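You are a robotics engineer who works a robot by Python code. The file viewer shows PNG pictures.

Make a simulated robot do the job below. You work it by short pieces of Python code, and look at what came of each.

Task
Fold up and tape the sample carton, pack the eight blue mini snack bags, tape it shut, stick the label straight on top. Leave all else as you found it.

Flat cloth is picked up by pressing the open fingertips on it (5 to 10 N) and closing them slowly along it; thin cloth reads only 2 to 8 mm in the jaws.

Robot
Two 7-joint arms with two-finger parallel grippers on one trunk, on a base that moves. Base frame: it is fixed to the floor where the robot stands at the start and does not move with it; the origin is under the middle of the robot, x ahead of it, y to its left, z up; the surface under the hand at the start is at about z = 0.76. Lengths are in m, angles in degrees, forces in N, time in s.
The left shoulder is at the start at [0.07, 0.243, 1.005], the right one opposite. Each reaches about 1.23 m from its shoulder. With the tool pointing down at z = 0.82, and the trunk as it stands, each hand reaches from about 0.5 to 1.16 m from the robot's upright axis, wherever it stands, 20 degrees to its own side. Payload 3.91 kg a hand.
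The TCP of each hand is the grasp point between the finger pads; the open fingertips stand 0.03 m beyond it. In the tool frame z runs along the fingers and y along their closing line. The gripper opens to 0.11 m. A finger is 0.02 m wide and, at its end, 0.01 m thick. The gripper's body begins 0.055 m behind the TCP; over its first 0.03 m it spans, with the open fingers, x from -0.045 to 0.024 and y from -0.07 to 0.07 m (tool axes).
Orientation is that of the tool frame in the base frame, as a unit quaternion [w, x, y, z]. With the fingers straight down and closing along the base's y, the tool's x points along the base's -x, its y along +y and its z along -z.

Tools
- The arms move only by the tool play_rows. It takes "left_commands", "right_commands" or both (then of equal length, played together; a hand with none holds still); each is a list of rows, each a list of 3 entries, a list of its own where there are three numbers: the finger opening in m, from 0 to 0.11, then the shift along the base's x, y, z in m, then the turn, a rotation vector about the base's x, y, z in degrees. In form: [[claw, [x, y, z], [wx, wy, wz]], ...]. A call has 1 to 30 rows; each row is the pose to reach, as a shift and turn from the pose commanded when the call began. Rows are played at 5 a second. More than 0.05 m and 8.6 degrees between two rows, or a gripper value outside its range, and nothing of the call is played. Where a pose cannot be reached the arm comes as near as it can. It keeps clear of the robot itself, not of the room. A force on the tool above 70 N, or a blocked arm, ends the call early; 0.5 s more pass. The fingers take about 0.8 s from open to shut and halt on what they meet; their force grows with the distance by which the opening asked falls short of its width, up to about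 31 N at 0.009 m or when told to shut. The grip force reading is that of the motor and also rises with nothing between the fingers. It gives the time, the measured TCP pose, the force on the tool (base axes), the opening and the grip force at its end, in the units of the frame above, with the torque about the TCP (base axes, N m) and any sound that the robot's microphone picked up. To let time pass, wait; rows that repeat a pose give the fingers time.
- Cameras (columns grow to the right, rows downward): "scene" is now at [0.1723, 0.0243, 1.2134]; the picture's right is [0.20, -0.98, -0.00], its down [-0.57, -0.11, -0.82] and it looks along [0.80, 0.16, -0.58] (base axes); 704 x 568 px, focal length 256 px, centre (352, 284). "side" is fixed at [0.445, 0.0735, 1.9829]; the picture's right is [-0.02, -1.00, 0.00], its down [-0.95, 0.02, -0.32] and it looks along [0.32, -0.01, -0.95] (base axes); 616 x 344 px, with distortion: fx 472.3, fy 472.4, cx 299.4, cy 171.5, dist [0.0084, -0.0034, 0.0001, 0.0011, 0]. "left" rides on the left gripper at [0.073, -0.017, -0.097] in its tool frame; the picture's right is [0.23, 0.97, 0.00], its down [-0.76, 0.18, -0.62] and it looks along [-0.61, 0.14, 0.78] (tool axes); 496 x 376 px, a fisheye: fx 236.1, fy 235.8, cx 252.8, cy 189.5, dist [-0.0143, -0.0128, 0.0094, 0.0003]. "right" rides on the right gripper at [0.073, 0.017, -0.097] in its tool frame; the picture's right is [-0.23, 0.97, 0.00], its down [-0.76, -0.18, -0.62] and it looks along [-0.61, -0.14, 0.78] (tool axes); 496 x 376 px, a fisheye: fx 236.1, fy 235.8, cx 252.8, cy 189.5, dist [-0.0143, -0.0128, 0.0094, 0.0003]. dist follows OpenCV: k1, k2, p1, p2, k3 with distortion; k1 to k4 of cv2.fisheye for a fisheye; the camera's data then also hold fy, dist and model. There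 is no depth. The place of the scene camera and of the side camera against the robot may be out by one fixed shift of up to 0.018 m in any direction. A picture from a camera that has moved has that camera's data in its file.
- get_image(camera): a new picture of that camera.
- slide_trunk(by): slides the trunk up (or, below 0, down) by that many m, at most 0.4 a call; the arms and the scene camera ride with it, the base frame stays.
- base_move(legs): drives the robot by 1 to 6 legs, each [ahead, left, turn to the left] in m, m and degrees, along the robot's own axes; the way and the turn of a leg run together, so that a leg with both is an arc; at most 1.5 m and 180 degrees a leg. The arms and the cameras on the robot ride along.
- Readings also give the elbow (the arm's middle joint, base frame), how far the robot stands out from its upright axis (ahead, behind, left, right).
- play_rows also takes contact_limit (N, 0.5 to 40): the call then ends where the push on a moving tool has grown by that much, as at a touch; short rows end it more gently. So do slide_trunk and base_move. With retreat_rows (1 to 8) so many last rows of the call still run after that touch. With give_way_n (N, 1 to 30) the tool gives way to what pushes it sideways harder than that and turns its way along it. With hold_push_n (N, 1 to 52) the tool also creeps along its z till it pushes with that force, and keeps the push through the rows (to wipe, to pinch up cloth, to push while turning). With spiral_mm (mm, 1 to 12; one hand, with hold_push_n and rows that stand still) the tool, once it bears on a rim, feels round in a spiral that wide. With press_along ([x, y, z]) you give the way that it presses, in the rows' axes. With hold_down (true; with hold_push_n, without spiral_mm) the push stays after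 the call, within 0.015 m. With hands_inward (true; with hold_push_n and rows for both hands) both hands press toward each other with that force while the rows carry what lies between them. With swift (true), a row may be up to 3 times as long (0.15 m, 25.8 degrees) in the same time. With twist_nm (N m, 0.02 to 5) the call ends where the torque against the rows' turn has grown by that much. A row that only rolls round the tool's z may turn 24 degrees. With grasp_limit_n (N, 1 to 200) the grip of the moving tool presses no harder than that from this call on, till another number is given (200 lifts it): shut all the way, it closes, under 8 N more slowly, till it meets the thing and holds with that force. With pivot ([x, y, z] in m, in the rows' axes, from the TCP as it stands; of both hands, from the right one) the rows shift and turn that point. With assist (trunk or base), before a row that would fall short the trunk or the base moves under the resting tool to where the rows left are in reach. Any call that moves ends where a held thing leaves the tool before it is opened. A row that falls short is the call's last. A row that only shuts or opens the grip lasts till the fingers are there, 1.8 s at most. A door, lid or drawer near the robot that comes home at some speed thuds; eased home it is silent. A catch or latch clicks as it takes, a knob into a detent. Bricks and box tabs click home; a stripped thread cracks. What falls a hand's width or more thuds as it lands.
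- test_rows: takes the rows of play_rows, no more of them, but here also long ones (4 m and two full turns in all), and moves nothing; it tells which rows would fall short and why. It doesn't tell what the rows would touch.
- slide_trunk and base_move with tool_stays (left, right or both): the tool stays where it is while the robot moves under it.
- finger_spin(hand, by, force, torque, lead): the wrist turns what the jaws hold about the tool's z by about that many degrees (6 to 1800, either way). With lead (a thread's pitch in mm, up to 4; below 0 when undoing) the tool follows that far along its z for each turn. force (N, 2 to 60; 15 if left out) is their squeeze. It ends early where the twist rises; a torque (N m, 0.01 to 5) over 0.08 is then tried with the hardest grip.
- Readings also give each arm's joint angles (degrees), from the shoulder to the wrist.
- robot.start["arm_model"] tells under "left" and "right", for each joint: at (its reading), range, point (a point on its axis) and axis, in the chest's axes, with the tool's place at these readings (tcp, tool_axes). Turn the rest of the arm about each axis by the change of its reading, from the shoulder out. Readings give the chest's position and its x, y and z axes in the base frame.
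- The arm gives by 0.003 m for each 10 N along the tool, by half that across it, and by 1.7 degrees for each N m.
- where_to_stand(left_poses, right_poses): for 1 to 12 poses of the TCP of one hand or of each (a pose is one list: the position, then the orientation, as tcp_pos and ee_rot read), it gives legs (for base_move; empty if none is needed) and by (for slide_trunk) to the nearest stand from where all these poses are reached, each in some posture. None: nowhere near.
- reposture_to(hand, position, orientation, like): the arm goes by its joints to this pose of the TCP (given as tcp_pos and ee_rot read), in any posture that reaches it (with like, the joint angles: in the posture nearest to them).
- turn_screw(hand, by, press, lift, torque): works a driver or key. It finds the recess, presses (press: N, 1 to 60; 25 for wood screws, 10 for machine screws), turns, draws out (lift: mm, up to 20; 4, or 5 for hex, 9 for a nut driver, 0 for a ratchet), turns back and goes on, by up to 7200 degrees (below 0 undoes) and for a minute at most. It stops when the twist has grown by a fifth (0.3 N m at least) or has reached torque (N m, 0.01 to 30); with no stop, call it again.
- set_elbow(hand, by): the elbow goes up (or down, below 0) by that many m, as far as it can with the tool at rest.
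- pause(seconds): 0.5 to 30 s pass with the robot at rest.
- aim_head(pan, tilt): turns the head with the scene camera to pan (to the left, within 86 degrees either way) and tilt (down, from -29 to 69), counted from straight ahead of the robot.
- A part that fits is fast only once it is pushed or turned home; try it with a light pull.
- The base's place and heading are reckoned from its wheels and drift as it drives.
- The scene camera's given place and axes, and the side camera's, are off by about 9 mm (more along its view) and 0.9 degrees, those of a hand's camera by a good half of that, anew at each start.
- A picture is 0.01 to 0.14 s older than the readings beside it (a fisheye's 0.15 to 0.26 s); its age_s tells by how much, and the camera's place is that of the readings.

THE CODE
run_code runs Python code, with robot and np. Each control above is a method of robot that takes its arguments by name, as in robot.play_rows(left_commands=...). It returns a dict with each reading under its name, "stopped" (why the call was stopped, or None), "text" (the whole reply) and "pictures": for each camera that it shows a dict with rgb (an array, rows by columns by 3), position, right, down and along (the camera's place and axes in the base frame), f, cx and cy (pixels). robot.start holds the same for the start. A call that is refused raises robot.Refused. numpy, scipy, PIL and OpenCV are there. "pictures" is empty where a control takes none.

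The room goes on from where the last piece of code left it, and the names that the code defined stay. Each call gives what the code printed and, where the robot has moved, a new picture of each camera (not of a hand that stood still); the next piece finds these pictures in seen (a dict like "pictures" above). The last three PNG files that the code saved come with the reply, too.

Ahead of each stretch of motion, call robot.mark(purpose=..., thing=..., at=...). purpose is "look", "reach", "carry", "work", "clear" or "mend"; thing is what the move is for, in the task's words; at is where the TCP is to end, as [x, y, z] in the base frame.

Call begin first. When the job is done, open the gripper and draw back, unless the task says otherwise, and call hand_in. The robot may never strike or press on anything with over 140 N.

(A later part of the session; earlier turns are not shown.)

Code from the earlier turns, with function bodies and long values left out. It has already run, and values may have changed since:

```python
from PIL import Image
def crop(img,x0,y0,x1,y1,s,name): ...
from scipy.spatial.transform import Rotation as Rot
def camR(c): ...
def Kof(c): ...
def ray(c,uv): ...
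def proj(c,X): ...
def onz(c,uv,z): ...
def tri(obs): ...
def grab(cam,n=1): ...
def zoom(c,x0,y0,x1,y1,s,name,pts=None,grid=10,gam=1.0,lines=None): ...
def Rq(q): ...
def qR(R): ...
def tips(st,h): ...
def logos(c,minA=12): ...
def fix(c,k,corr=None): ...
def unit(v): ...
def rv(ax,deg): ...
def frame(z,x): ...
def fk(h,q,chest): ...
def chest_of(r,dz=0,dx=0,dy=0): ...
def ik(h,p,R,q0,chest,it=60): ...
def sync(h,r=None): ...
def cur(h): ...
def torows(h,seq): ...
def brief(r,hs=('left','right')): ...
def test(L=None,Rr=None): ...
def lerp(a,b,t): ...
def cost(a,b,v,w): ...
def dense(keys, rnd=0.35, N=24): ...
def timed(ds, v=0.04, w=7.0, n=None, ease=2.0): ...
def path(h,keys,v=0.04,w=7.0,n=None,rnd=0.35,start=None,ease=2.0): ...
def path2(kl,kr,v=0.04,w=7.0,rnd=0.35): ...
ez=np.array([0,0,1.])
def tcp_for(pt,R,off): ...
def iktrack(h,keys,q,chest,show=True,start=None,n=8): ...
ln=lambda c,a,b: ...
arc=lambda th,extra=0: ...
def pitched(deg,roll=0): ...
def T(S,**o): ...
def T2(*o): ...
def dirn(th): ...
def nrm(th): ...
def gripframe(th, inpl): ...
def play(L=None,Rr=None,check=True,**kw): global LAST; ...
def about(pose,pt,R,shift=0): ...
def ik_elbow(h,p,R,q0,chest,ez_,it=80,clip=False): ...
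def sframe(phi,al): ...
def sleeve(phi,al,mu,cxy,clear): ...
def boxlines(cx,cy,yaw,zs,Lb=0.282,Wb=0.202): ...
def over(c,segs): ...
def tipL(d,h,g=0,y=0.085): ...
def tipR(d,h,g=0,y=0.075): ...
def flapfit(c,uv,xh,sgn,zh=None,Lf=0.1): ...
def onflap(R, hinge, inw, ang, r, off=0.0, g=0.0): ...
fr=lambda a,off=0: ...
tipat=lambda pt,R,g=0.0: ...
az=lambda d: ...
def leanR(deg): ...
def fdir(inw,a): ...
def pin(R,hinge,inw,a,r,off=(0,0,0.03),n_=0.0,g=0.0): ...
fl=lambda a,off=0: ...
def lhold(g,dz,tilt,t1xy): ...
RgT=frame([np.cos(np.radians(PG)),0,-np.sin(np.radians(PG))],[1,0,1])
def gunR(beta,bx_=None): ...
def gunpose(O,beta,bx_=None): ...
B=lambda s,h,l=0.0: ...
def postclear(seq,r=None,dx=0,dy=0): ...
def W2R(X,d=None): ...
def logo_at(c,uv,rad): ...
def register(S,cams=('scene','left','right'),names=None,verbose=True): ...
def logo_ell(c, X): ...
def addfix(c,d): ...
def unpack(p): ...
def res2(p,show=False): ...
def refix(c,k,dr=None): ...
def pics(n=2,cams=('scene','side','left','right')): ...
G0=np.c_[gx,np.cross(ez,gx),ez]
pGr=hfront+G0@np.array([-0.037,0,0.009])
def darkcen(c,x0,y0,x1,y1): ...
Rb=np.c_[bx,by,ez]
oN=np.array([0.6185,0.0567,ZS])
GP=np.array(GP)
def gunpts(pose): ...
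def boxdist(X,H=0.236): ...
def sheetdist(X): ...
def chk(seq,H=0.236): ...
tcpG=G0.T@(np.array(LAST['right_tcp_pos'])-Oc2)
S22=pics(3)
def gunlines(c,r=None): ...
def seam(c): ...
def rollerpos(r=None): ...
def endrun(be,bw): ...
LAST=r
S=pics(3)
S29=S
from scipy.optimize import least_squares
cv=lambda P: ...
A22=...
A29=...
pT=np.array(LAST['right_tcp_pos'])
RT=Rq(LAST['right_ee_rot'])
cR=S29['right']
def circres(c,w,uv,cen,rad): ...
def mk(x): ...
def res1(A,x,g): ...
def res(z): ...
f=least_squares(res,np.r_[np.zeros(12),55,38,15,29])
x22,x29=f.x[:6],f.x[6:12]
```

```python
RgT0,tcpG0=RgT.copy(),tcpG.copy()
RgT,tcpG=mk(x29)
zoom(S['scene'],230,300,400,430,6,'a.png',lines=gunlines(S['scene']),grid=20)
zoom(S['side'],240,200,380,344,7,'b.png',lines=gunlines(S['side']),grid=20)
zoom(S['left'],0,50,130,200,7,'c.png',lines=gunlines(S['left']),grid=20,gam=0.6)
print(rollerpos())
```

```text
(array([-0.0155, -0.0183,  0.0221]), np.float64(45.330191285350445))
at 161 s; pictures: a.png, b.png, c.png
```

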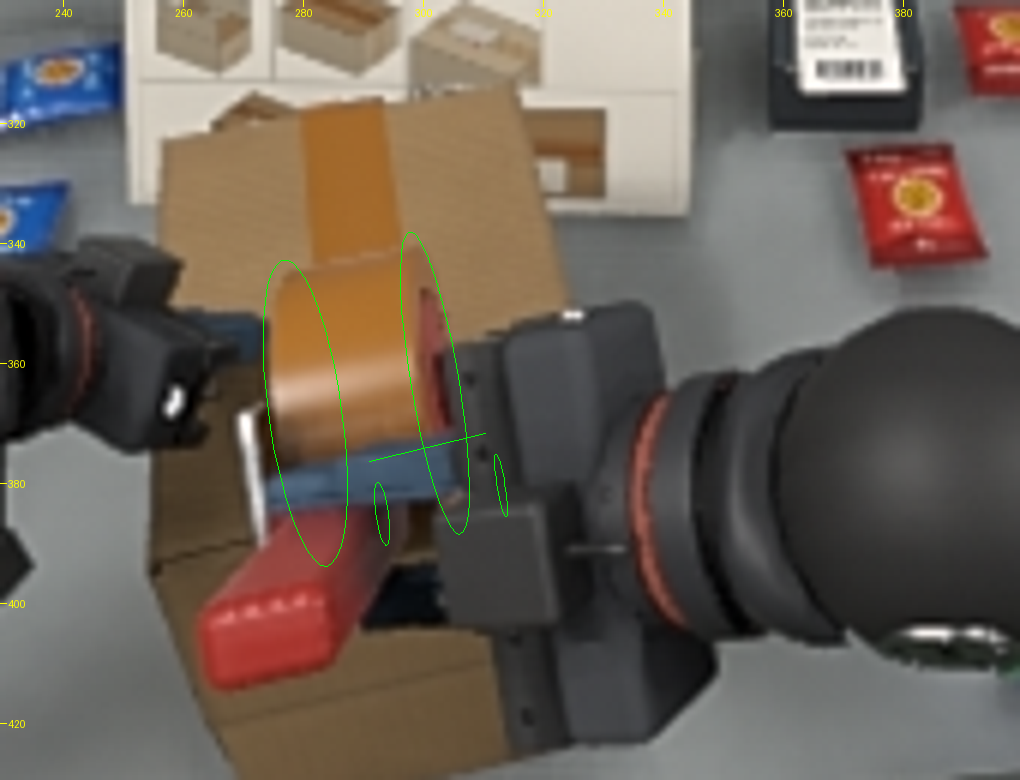

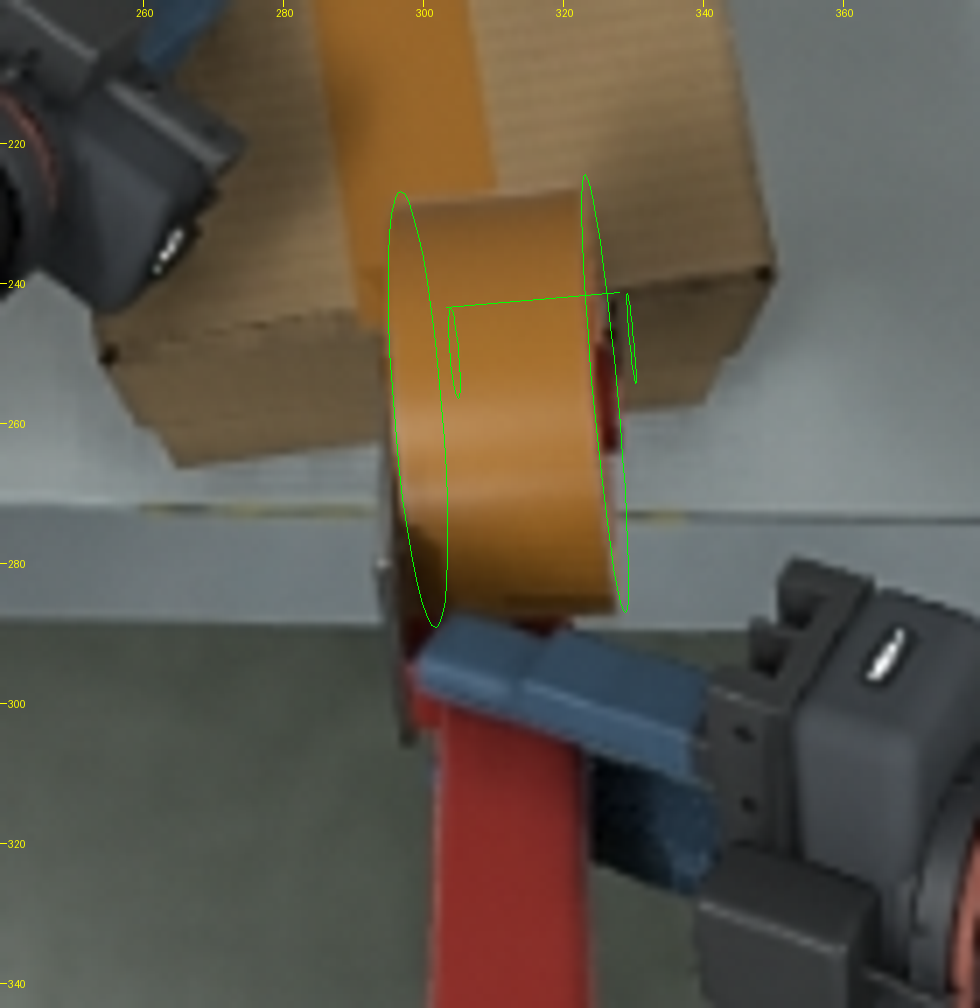

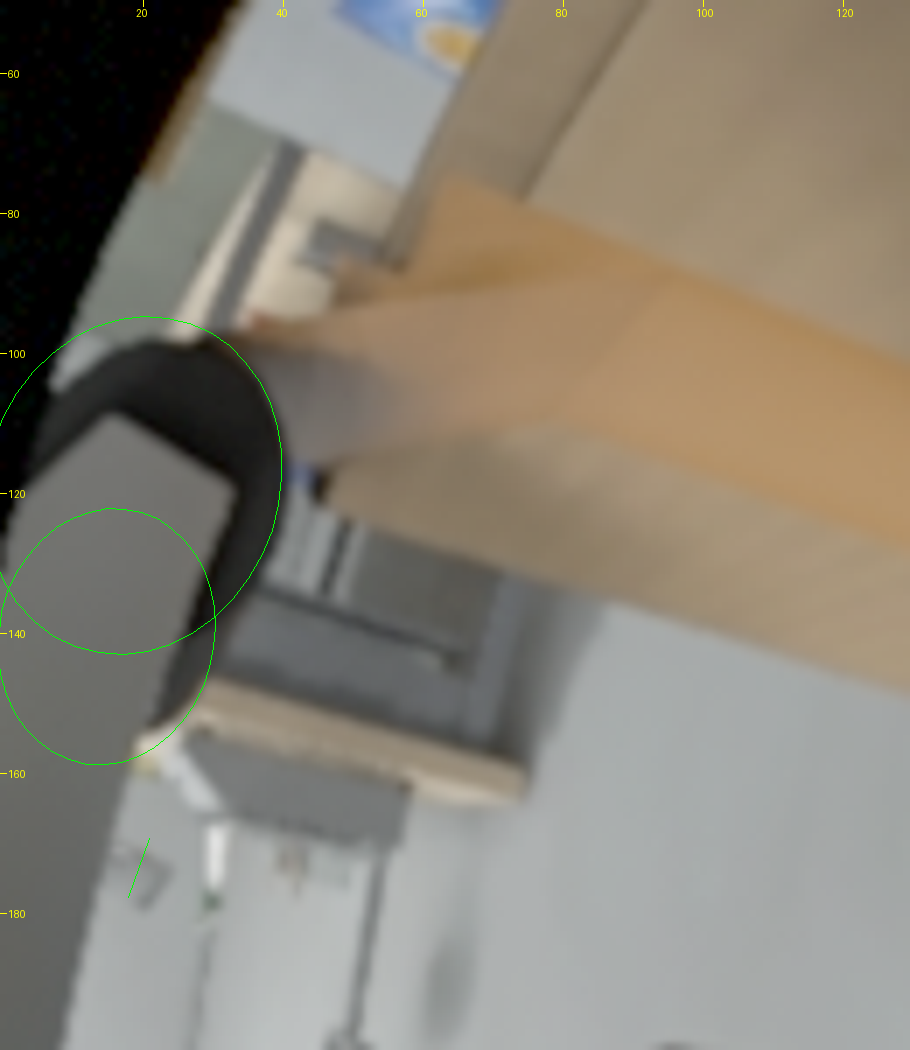

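```python
xg=x29.copy(); xg[1]=-7.9
RgT,tcpG=mk(xg); print(rollerpos())
ls=0.010
keys=[gunpose(B(-0.018,0.017,ls-0.004),45),gunpose(B(-0.019,0.002,ls),45),gunpose(B(-0.009,-0.002,ls),45)]
seq=path('right',keys,v=0.008,w=2.0,rnd=0.3)
print(len(seq),chk(seq))
seq2=[gunpose(B(-0.009,h,ls),45) for h in np.linspace(-0.002,-0.06,8)]+[gunpose(B(-0.012,-0.06,ls),b) for b in (50,55,60,65,70,75)]
print(chk(seq2))
print(robot.test_rows(right_commands=torows('right',seq[::2]+seq2))['text'])
for s in seq: print(np.round((gunpts(s)[1]-oN)@Rb,4))
```

```text
(array([-0.0256, -0.0428,  0.0271]), np.float64(46.185841002997655))
14 ('box', np.float64(-0.0), 'sheet', np.float64(0.463), 'minz', np.float64(0.98), 'post', np.float64(0.122))
('box', np.float64(-0.017), 'sheet', np.float64(0.428), 'minz', np.float64(0.921), 'post', np.float64(0.091))
every row is in reach
[-0.0254 -0.0434  0.0282]
[-0.0245 -0.0397  0.0269]
[-0.0232 -0.0341  0.0252]
[-0.0221 -0.0285  0.0235]
[-0.0211 -0.0228  0.0221]
[-0.0203 -0.0171  0.0207]
[-0.0195 -0.0114  0.0196]
[-0.0189 -0.0057  0.0185]
[-0.0184  0.0002  0.0171]
[-0.0182  0.0065  0.0138]
[-0.0187  0.0087  0.0067]
[-0.0158  0.01    0.0007]
[-0.0113  0.01   -0.0011]
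[-0.009  0.01  -0.002]
at 161 s; pictures: scene, side
```

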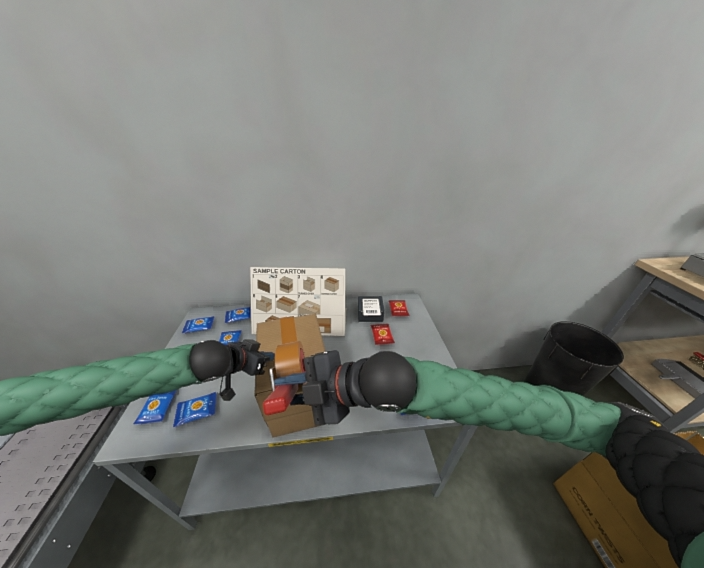

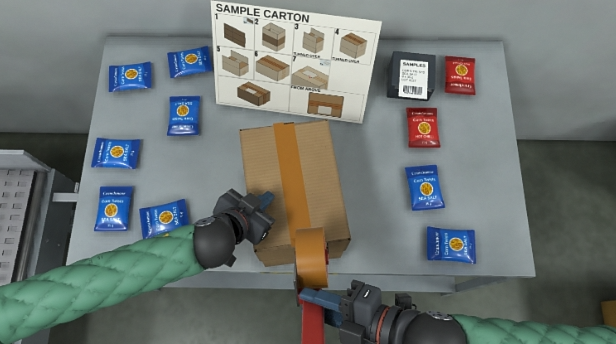

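```python
def mk(x):
    return RgT0@Rot.from_rotvec(np.radians(x[:3])).as_matrix(), tcpG0+np.array(x[3:6])/1000
RgT,tcpG=mk(xg); print(rollerpos())
keys=[gunpose(B(-0.018,0.017,ls-0.004),45),gunpose(B(-0.019,0.002,ls),45),gunpose(B(-0.009,-0.002,ls),45)]
seq=path('right',keys,v=0.008,w=2.0,rnd=0.3)
print(len(seq),chk(seq))
seq2=[gunpose(B(-0.009,h,ls),45) for h in np.linspace(-0.002,-0.06,8)]+[gunpose(B(-0.012,-0.06,ls),b) for b in (50,55,60,65,70,75)]
print(chk(seq2))
print(robot.test_rows(right_commands=torows('right',seq[::2]+seq2))['text'])
for s in seq: print(np.round((gunpts(s)[1]-oN)@Rb,4))
print(LAST['text'])
```

```text
(array([-0.0154, -0.0159,  0.022 ]), np.float64(45.33666102635958))
9 ('box', np.float64(-0.0), 'sheet', np.float64(0.463), 'minz', np.float64(0.98), 'post', np.float64(0.13))
('box', np.float64(-0.017), 'sheet', np.float64(0.428), 'minz', np.float64(0.921), 'post', np.float64(0.093))
every row is in reach
[-0.0156 -0.0165  0.0232]
[-0.0159 -0.0125  0.0219]
[-0.0164 -0.0066  0.0201]
[-0.0171 -0.0006  0.0185]
[-0.018   0.0059  0.015 ]
[-0.0186  0.0085  0.0075]
[-0.0162  0.01    0.0009]
[-0.0114  0.01   -0.001 ]
[-0.009  0.01  -0.002]
t: 160.8
left_tcp_pos: [0.7072, 0.1464, 1.0209]
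left_ee_rot: [0.37, 0.296, 0.872, -0.123]
left_wrist_force: [-0.4, -0.6, 12.8]
left_still pressing with: 12
left_wrist_torque: [-0.13, -0.18, -0.01]
left_finger_gap: 0.0
left_gripper_force: 21.1
left_joint angles: [67.0, 55.5, -93.6, 121.2, 32.0, -41.8, 49.8]
left_elbow: [0.3801, 0.6691, 1.2774]
right_tcp_pos: [0.4877, 0.0413, 1.1756]
right_ee_rot: [-0.531, 0.737, -0.411, -0.082]
right_wrist_force: [-0.2, 1.0, -4.1]
right_wrist_torque: [-0.03, 0.26, -0.01]
right_finger_gap: 0.0221
right_gripper_force: 31.3
right_joint angles: [38.1, 42.7, -60.3, 143.8, -139.4, 49.1, 146.8]
right_elbow: [0.3463, -0.5863, 1.0913]
right joints allow a turn about the tool's z of: [70.0, -360.0]
trunk travel left (down, up): [-0.856, 0.084]
robot x, y, heading: [0.0011, -0.0028, 0.2]
stands out: [0.733, 0.27, 0.749, 0.678]
chest position: [0.0124, -0.0004, 1.4114]
chest axes: [[1.0, -0.0007, -0.0069], [0.0007, 1.0, -0.0006], [0.0069, 0.0006, 1.0]]
head pan, tilt: [-8.1, 34.6]
stops so far: 1
at 161 s; pictures: scene, side
```

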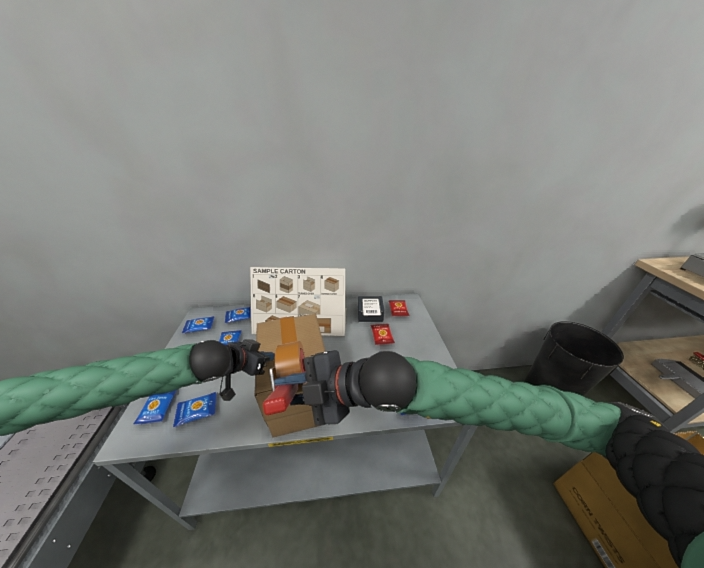

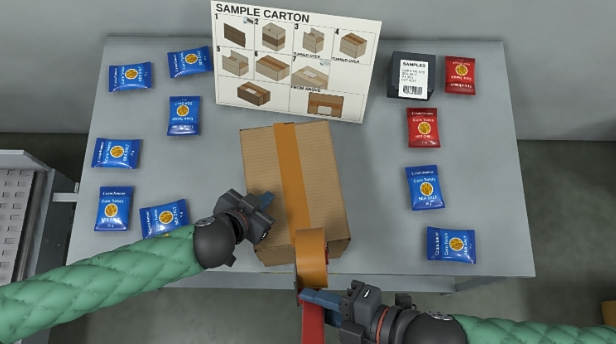

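```python
robot.mark(purpose='work',thing='tape on the carton bottom',at=list(map(float,keys[-1][0])))
r=play(Rr=seq); print(rollerpos())
S=pics(2); S30=S
zoom(S['side'],240,200,380,344,7,'b.png',lines=gunlines(S['side']),grid=20)
zoom(S['left'],0,30,150,200,6,'c.png',lines=gunlines(S['left']),grid=20,gam=0.6)
```

```text
t 162.9 stopped: None
  right p [0.4912, 0.0414, 1.1533] err mm [-1.5  1.3  2. ] [-0.1  1.3  0.2] F [-3.8, -0.2, -3.8] T [-0.11, 0.91, 0.04] gap 0.0221 gf 30.7 
     q [36.9, 45.5, -62.8, 139.7, -131.3, 35.7, 138.6] elb [0.3287, -0.6073, 1.0999]
  >> right joints allow a turn about the tool's z of: [80.0, -350.0] | heard: rip | stops so far: 1
(array([-0.0139,  0.0121, -0.0026]), np.float64(46.279592972619625))
at 163 s; pictures: scene, right, side, b.png, c.png
```

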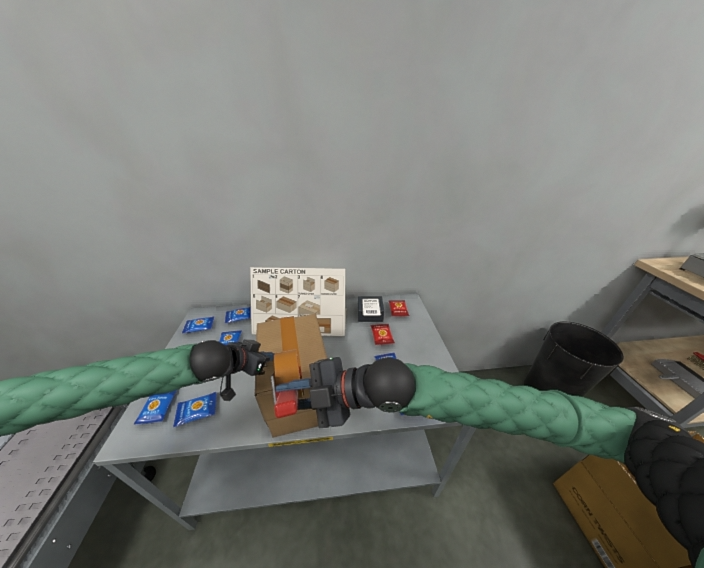

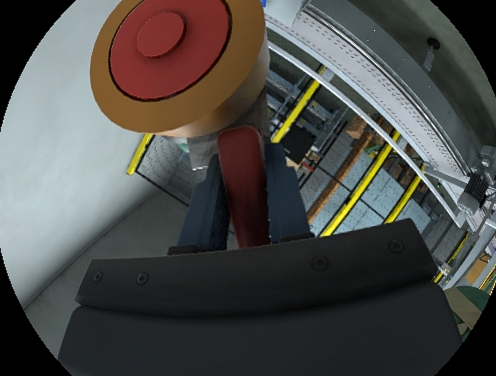

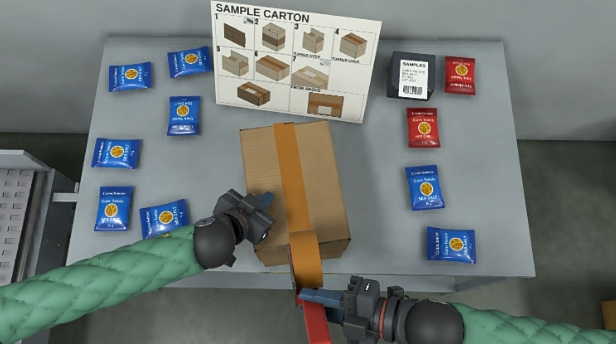

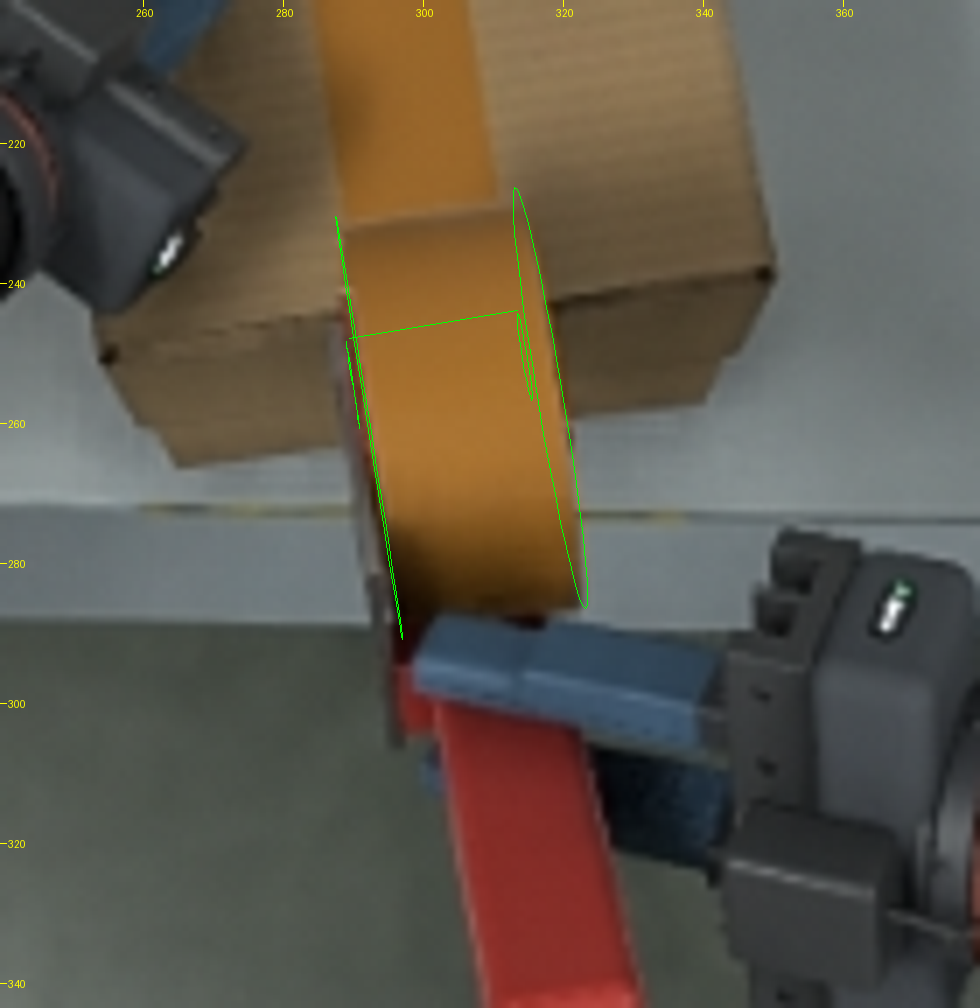

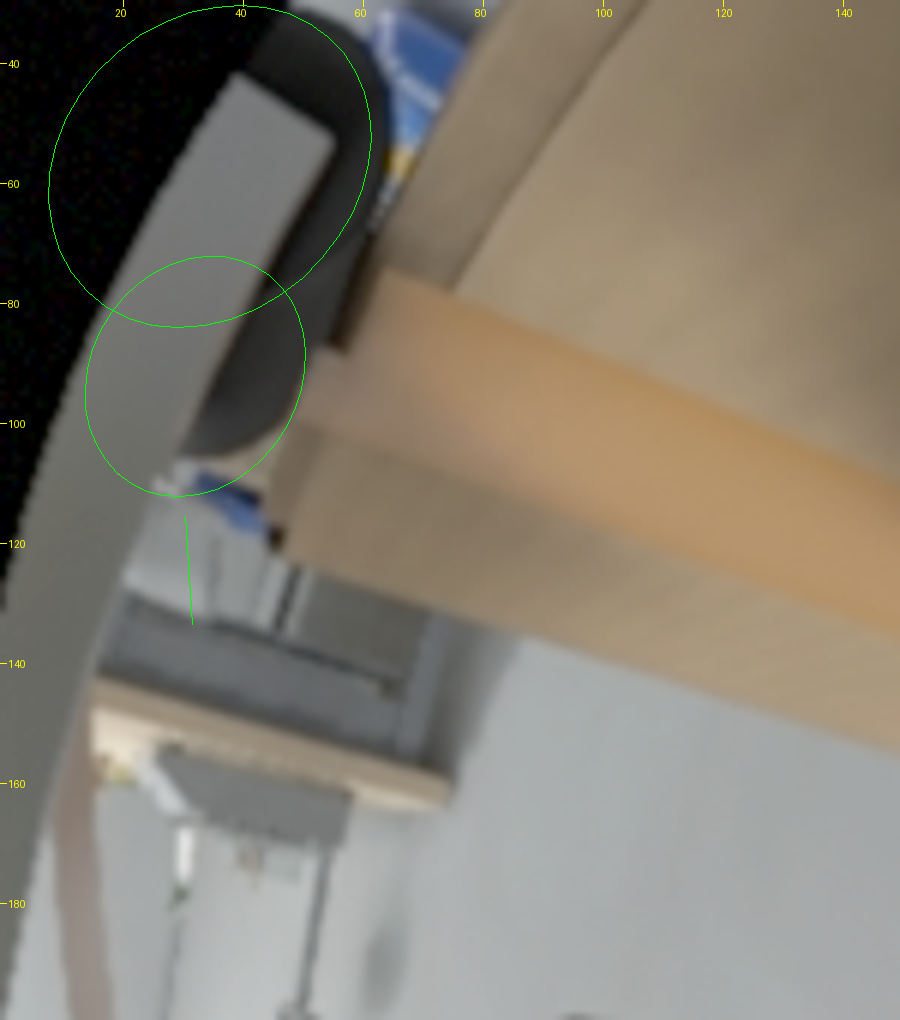

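```python
ls=0.009
robot.mark(purpose='work',thing='tape on the carton bottom',at=list(map(float,gunpose(B(-0.008,-0.058,ls),45)[0])))
seq=[gunpose(B(s,h,ls),45) for s,h in[(-0.009,-0.006),(-0.0085,-0.013),(-0.008,-0.021),(-0.008,-0.029)]]
r=play(Rr=seq); print(rollerpos())
F=np.array(r['right_wrist_force']); Tq=np.array(r['right_wrist_torque'])
if -7<F[0]<-1.5 and abs(Tq[1])<1.35:
    r=play(Rr=[gunpose(B(-0.008,h,ls),45) for h in(-0.037,-0.045,-0.053,-0.058)]); print(rollerpos())
S=pics(2); S31=S
zoom(S['scene'],230,300,400,450,6,'a.png',lines=gunlines(S['scene']),grid=20)
zoom(S['side'],240,200,380,344,7,'b.png',lines=gunlines(S['side']),grid=20)
zoom(S['left'],0,0,150,170,6,'c.png',lines=gunlines(S['left']),grid=20,gam=0.6)
```

```text
t 164.1 stopped: None
  right p [0.4928, 0.0422, 1.1252] err mm [-1.   2.9  0.9] [-0.1  1.2  0.1] F [-3.5, -0.3, -4.2] T [-0.16, 0.94, -0.01] gap 0.0219 gf 30.5 
     q [35.5, 45.8, -64.2, 138.0, -132.2, 33.4, 136.7] elb [0.3194, -0.6058, 1.0946]
  >> right joints allow a turn about the tool's z of: [80.0, -350.0] | heard: rip | stops so far: 1
(array([-0.012 ,  0.0124, -0.0306]), np.float64(46.20356008517839))
t 165.1 stopped: None
  right p [0.4931, 0.0416, 1.0955] err mm [-0.7  2.3  0.2] [-0.1  1.1  0.1] F [-2.5, -0.1, -4.5] T [-0.05, 0.9, 0.03] gap 0.0221 gf 31.0 
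     q [33.7, 46.0, -65.6, 136.2, -133.2, 30.8, 134.4] elb [0.3071, -0.6079, 1.0856]
  >> right joints allow a turn about the tool's z of: [80.0, -340.0] | stops so far: 1
(array([-0.0114,  0.0117, -0.06  ]), np.float64(46.072797952146345))
at 165 s; pictures: scene, right, side, a.png, b.png, c.png
```

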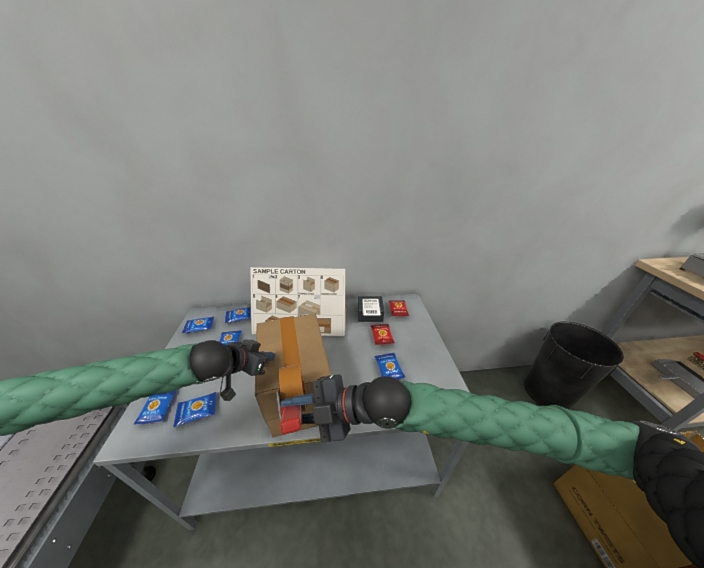

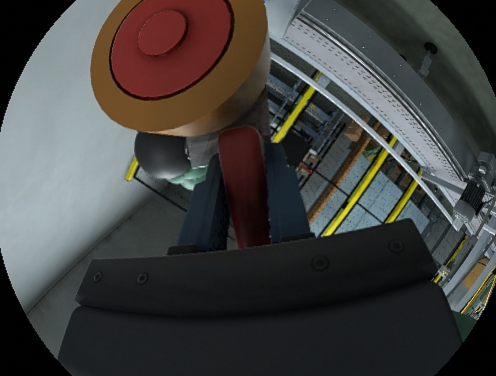

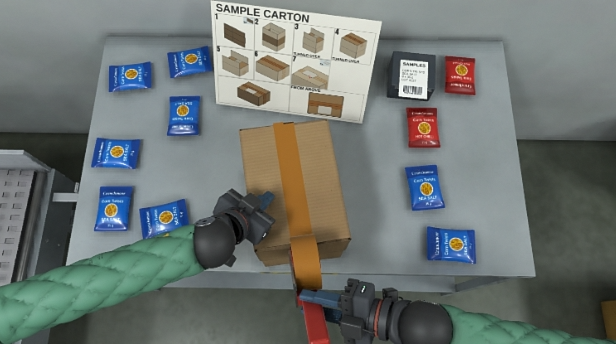

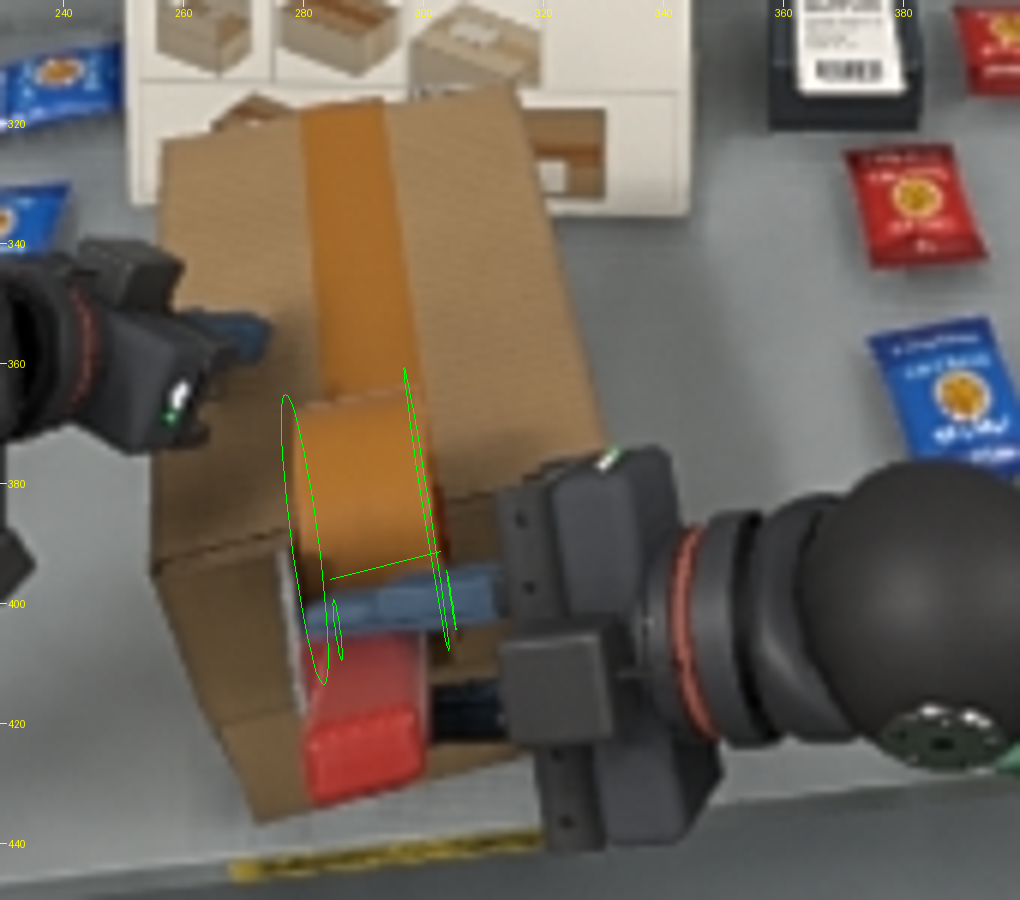

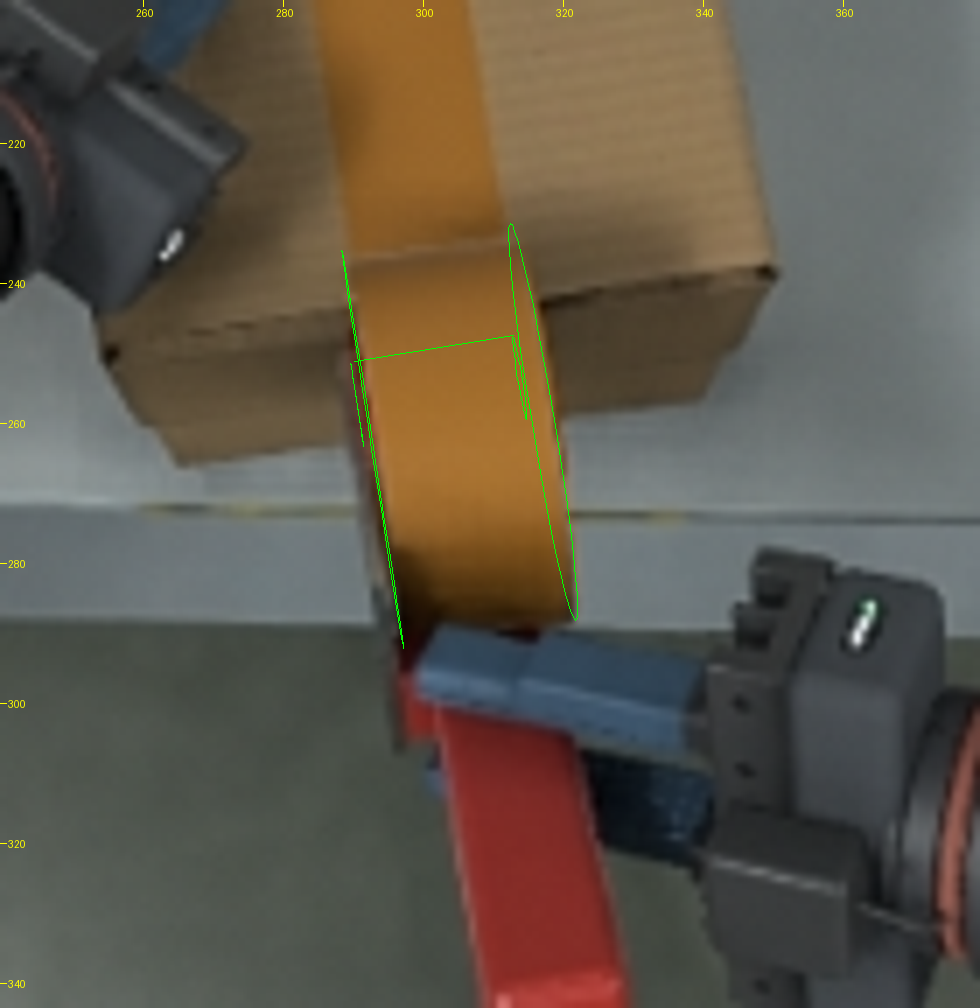

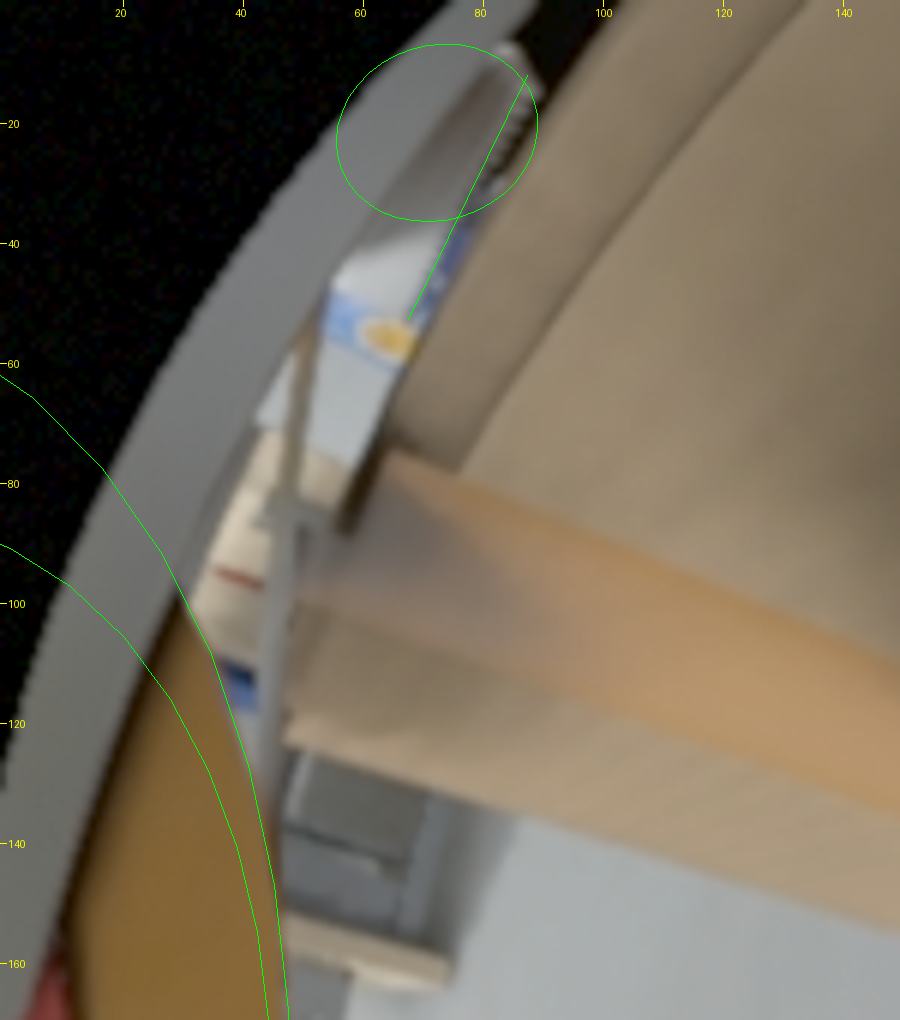

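```python
boff=lambda b:-0.011*np.cos(np.radians(b))+0.024*np.sin(np.radians(b))
seq=[gunpose(B(min(-0.0065,0.0075-boff(b)),-0.058,ls),b) for b in(48,52,56,59,62)]
robot.mark(purpose='work',thing='cut the tape',at=list(map(float,seq[-1][0])))
r=play(Rr=seq); print(rollerpos()); print(r['text'])
S=pics(2); S32=S
zoom(S['scene'],230,300,400,450,6,'a.png',lines=gunlines(S['scene']),grid=20)
zoom(S['left'],0,0,150,170,6,'c.png',lines=gunlines(S['left']),grid=20,gam=0.6)
```

```text
t 166.7 stopped: None
  right p [0.544, 0.0493, 1.1237] err mm [-0.6  3.   0.9] [-0.2  0.5 -0. ] F [-3.3, -0.8, -3.1] T [-0.15, 0.61, 0.12] gap 0.0222 gf 31.0 
     q [43.9, 44.1, -66.2, 131.1, -113.0, 37.2, 139.0] elb [0.3691, -0.597, 1.1251]
  >> right joints allow a turn about the tool's z of: [60.0, -360.0] | heard: snap | stops so far: 1
(array([-0.0104,  0.0115, -0.0578]), np.float64(62.5141118442959))
t: 166.7
left_tcp_pos: [0.7087, 0.147, 1.0218]
left_ee_rot: [0.371, 0.295, 0.872, -0.123]
left_wrist_force: [0.6, -0.2, 10.2]
left_still pressing with: 12
left_wrist_torque: [-0.08, -0.13, 0.02]
left_finger_gap: 0.0
left_gripper_force: 21.6
left_joint angles: [67.1, 55.6, -93.6, 121.2, 32.1, -41.8, 49.8]
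left_elbow: [0.382, 0.6669, 1.2766]
right_tcp_pos: [0.544, 0.0493, 1.1237]
right_ee_rot: [-0.486, 0.707, -0.46, -0.229]
right_wrist_force: [-3.3, -0.8, -3.1]
right_wrist_torque: [-0.15, 0.61, 0.12]
right_finger_gap: 0.0222
right_gripper_force: 31.0
right_joint angles: [43.9, 44.1, -66.2, 131.1, -113.0, 37.2, 139.0]
right_elbow: [0.3691, -0.597, 1.1251]
right joints allow a turn about the tool's z of: [60.0, -360.0]
trunk travel left (down, up): [-0.856, 0.084]
robot x, y, heading: [0.0011, -0.0028, 0.2]
stands out: [0.733, 0.27, 0.749, 0.685]
chest position: [0.0128, 0.002, 1.409]
chest axes: [[1.0, -0.0007, -0.0072], [0.0007, 1.0, -0.0006], [0.0072, 0.0006, 1.0]]
head pan, tilt: [-8.1, 34.6]
heard: snap
stops so far: 1
at 167 s; pictures: scene, right, side, a.png, c.png
```

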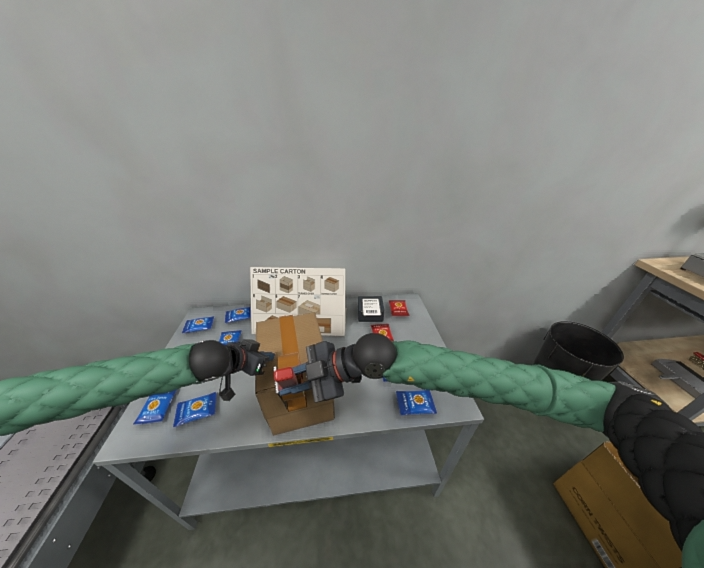

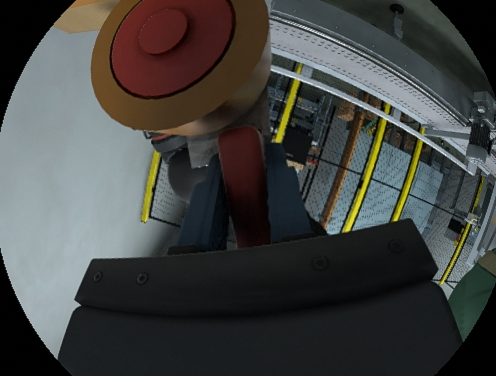

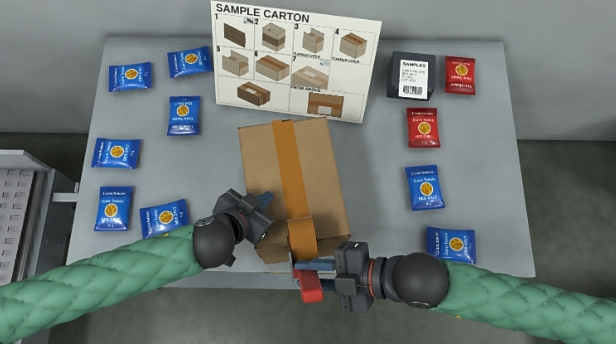

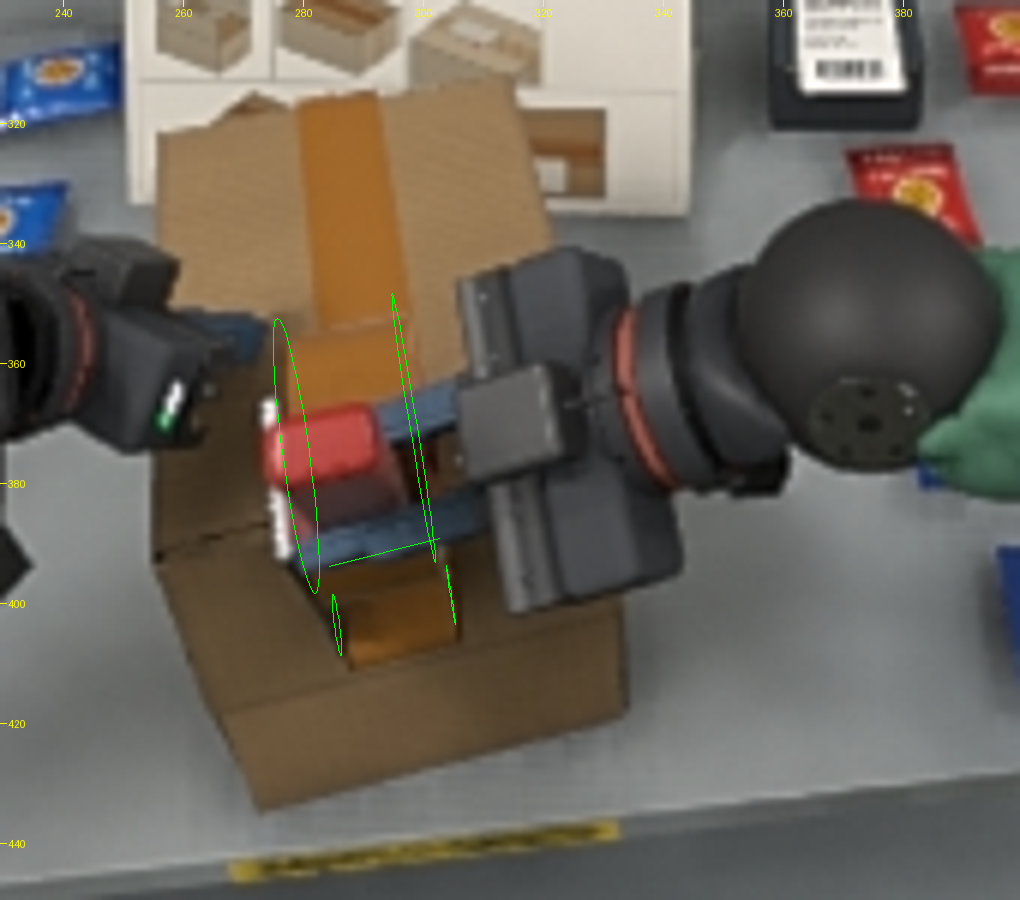

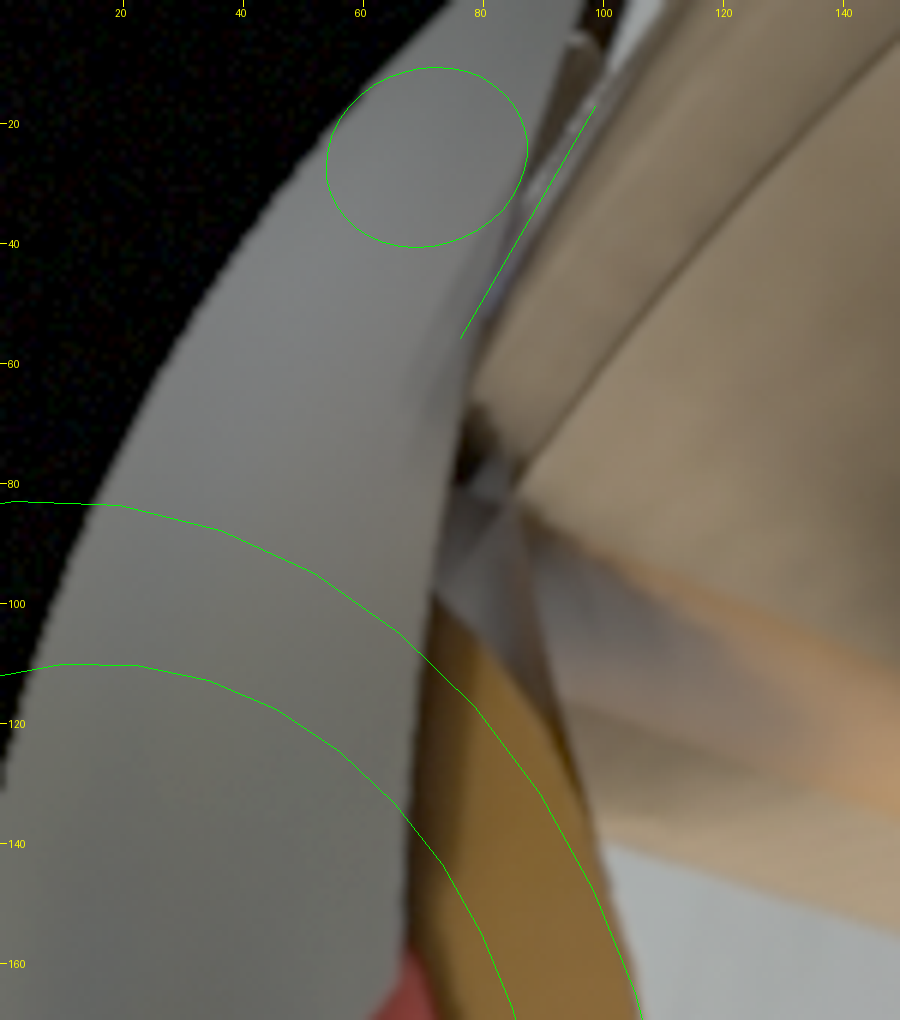

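```python
O0=pGr-G0@tcpG0; print(O0, np.round(G0,3).tolist())
def gunrest(dz=0.0,back=0.0): return (O0+G0@tcpG+ez*dz-G0[:,0]*back,G0@RgT,0.0)
k1=gunpose(B(-0.04,-0.045,ls),60)
kend=gunrest(0.012); k4=gunrest(0.05)
kmid=lerp(k1,k4,0.45); kmid=(np.array([0.58,-0.24,1.10]),kmid[1],0.0)
k3=lerp(k1,k4,0.92); k3=(np.array([0.80,-0.435,0.94]),k3[1],0.0)
k2=lerp(k1,k4,0.08); k2=(k1[0]+np.array([-0.005,-0.07,0.02]),k2[1],0.0)
seq=path('right',[k1,k2,kmid,k3,k4,kend],v=0.04,w=6.5)
print(len(seq),chk(seq[2:]))
print(robot.test_rows(right_commands=torows('right',seq[:30]))['text'])
for s in seq: 
    P_,O=gunpts(s); print(np.round(s[0],3),np.round(O,3),round(boxdist(P_,0.236),3),round(P_[:,2].min(),3),postclear([s]))
```

```text
[ 1.0406 -0.4489  0.7879] [[0.992, -0.125, 0.0], [0.125, 0.992, 0.0], [0.0, 0.0, 1.0]]
23 ('box', np.float64(0.0), 'sheet', np.float64(0.246), 'minz', np.float64(0.771), 'post', np.float64(0.095))
every row is in reach
[0.532 0.045 1.126] [0.599 0.063 0.94 ] -0.008 0.929 0.155
[0.51  0.036 1.134] [0.581 0.054 0.949] 0.011 0.938 0.147
[0.504 0.001 1.145] [0.583 0.012 0.963] 0.017 0.95 0.137
[ 0.508 -0.037  1.147] [ 0.596 -0.035  0.969] 0.013 0.954 0.128
[ 0.519 -0.073  1.142] [ 0.617 -0.08   0.969] 0.0 0.951 0.119
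[ 0.531 -0.107  1.134] [ 0.64  -0.122  0.968] 0.037 0.948 0.113
[ 0.544 -0.142  1.125] [ 0.663 -0.163  0.968] 0.07 0.945 0.107
[ 0.556 -0.176  1.116] [ 0.686 -0.203  0.968] 0.099 0.944 0.101
[ 0.572 -0.208  1.105] [ 0.712 -0.24   0.967] 0.122 0.941 0.097
[ 0.592 -0.238  1.091] [ 0.74  -0.273  0.965] 0.141 0.937 0.095
[ 0.614 -0.265  1.075] [ 0.771 -0.302  0.961] 0.159 0.931 0.095
[ 0.637 -0.29   1.058] [ 0.802 -0.328  0.955] 0.178 0.925 0.096
[ 0.662 -0.313  1.04 ] [ 0.834 -0.35   0.949] 0.197 0.918 0.099
[ 0.687 -0.335  1.022] [ 0.866 -0.371  0.943] 0.219 0.911 0.102
[ 0.712 -0.357  1.004] [ 0.896 -0.39   0.936] 0.243 0.905 0.105
[ 0.738 -0.38   0.985] [ 0.926 -0.409  0.93 ] 0.266 0.898 0.108
[ 0.763 -0.401  0.965] [ 0.955 -0.425  0.922] 0.29 0.891 0.112
[ 0.787 -0.421  0.943] [ 0.982 -0.44   0.911] 0.311 0.881 0.116
[ 0.81  -0.436  0.917] [ 1.006 -0.449  0.895] 0.328 0.865 0.121
[ 0.826 -0.441  0.883] [ 1.024 -0.45   0.867] 0.334 0.838 0.126
[ 0.84  -0.444  0.847] [ 1.038 -0.449  0.837] 0.338 0.808 0.132
[ 0.842 -0.444  0.822] [ 1.041 -0.449  0.813] 0.339 0.784 0.134
[ 0.842 -0.444  0.809] [ 1.041 -0.449  0.8  ] 0.339 0.771 0.135
at 167 s; pictures: scene, side
```

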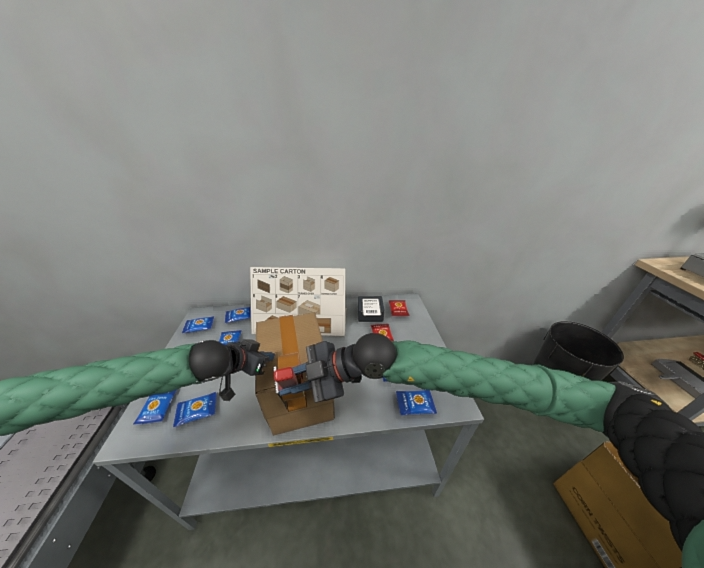

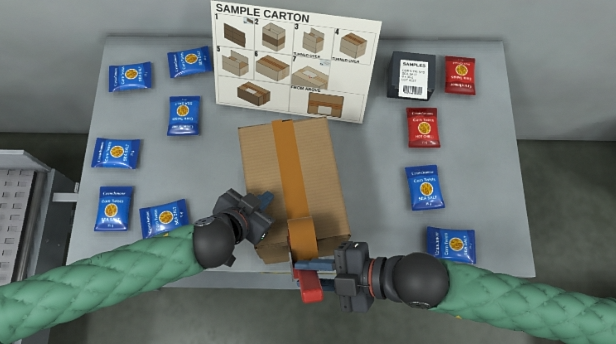

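```python
k2=(k1[0]+np.array([0.005,-0.06,0.065]),k2[1],0.0)
kmid=(np.array([0.61,-0.24,1.14]),kmid[1],0.0)
seq=path('right',[k1,k2,kmid,k3,k4,kend],v=0.04,w=6.5)
print(len(seq),chk(seq[2:]),[round(boxdist(gunpts(s)[0],0.236),3) for s in seq[:8]])
assert chk(seq[2:])[1]>0.012
robot.mark(purpose='carry',thing='tape gun',at=list(map(float,gunrest()[0])))
r=play(Rr=seq)
S=pics(2); S33=S
zoom(S['scene'],230,300,400,450,6,'a.png',grid=20,gam=0.8)
zoom(S['side'],380,40,560,280,4,'b.png',lines=gunlines(S['side']),grid=20)
```

```text
23 ('box', np.float64(0.005), 'sheet', np.float64(0.246), 'minz', np.float64(0.771), 'post', np.float64(0.106)) [np.float64(-0.007), np.float64(0.011), np.float64(0.012), np.float64(0.019), np.float64(0.005), np.float64(0.037), np.float64(0.076), np.float64(0.116)]
Traceback (most recent call last):
  File "code92", line 5, in <module>
    assert chk(seq[2:])[1]>0.012
           ^^^^^^^^^^^^^^^^^^^^^
AssertionError
at 167 s; pictures: none, as the robot has not moved
```

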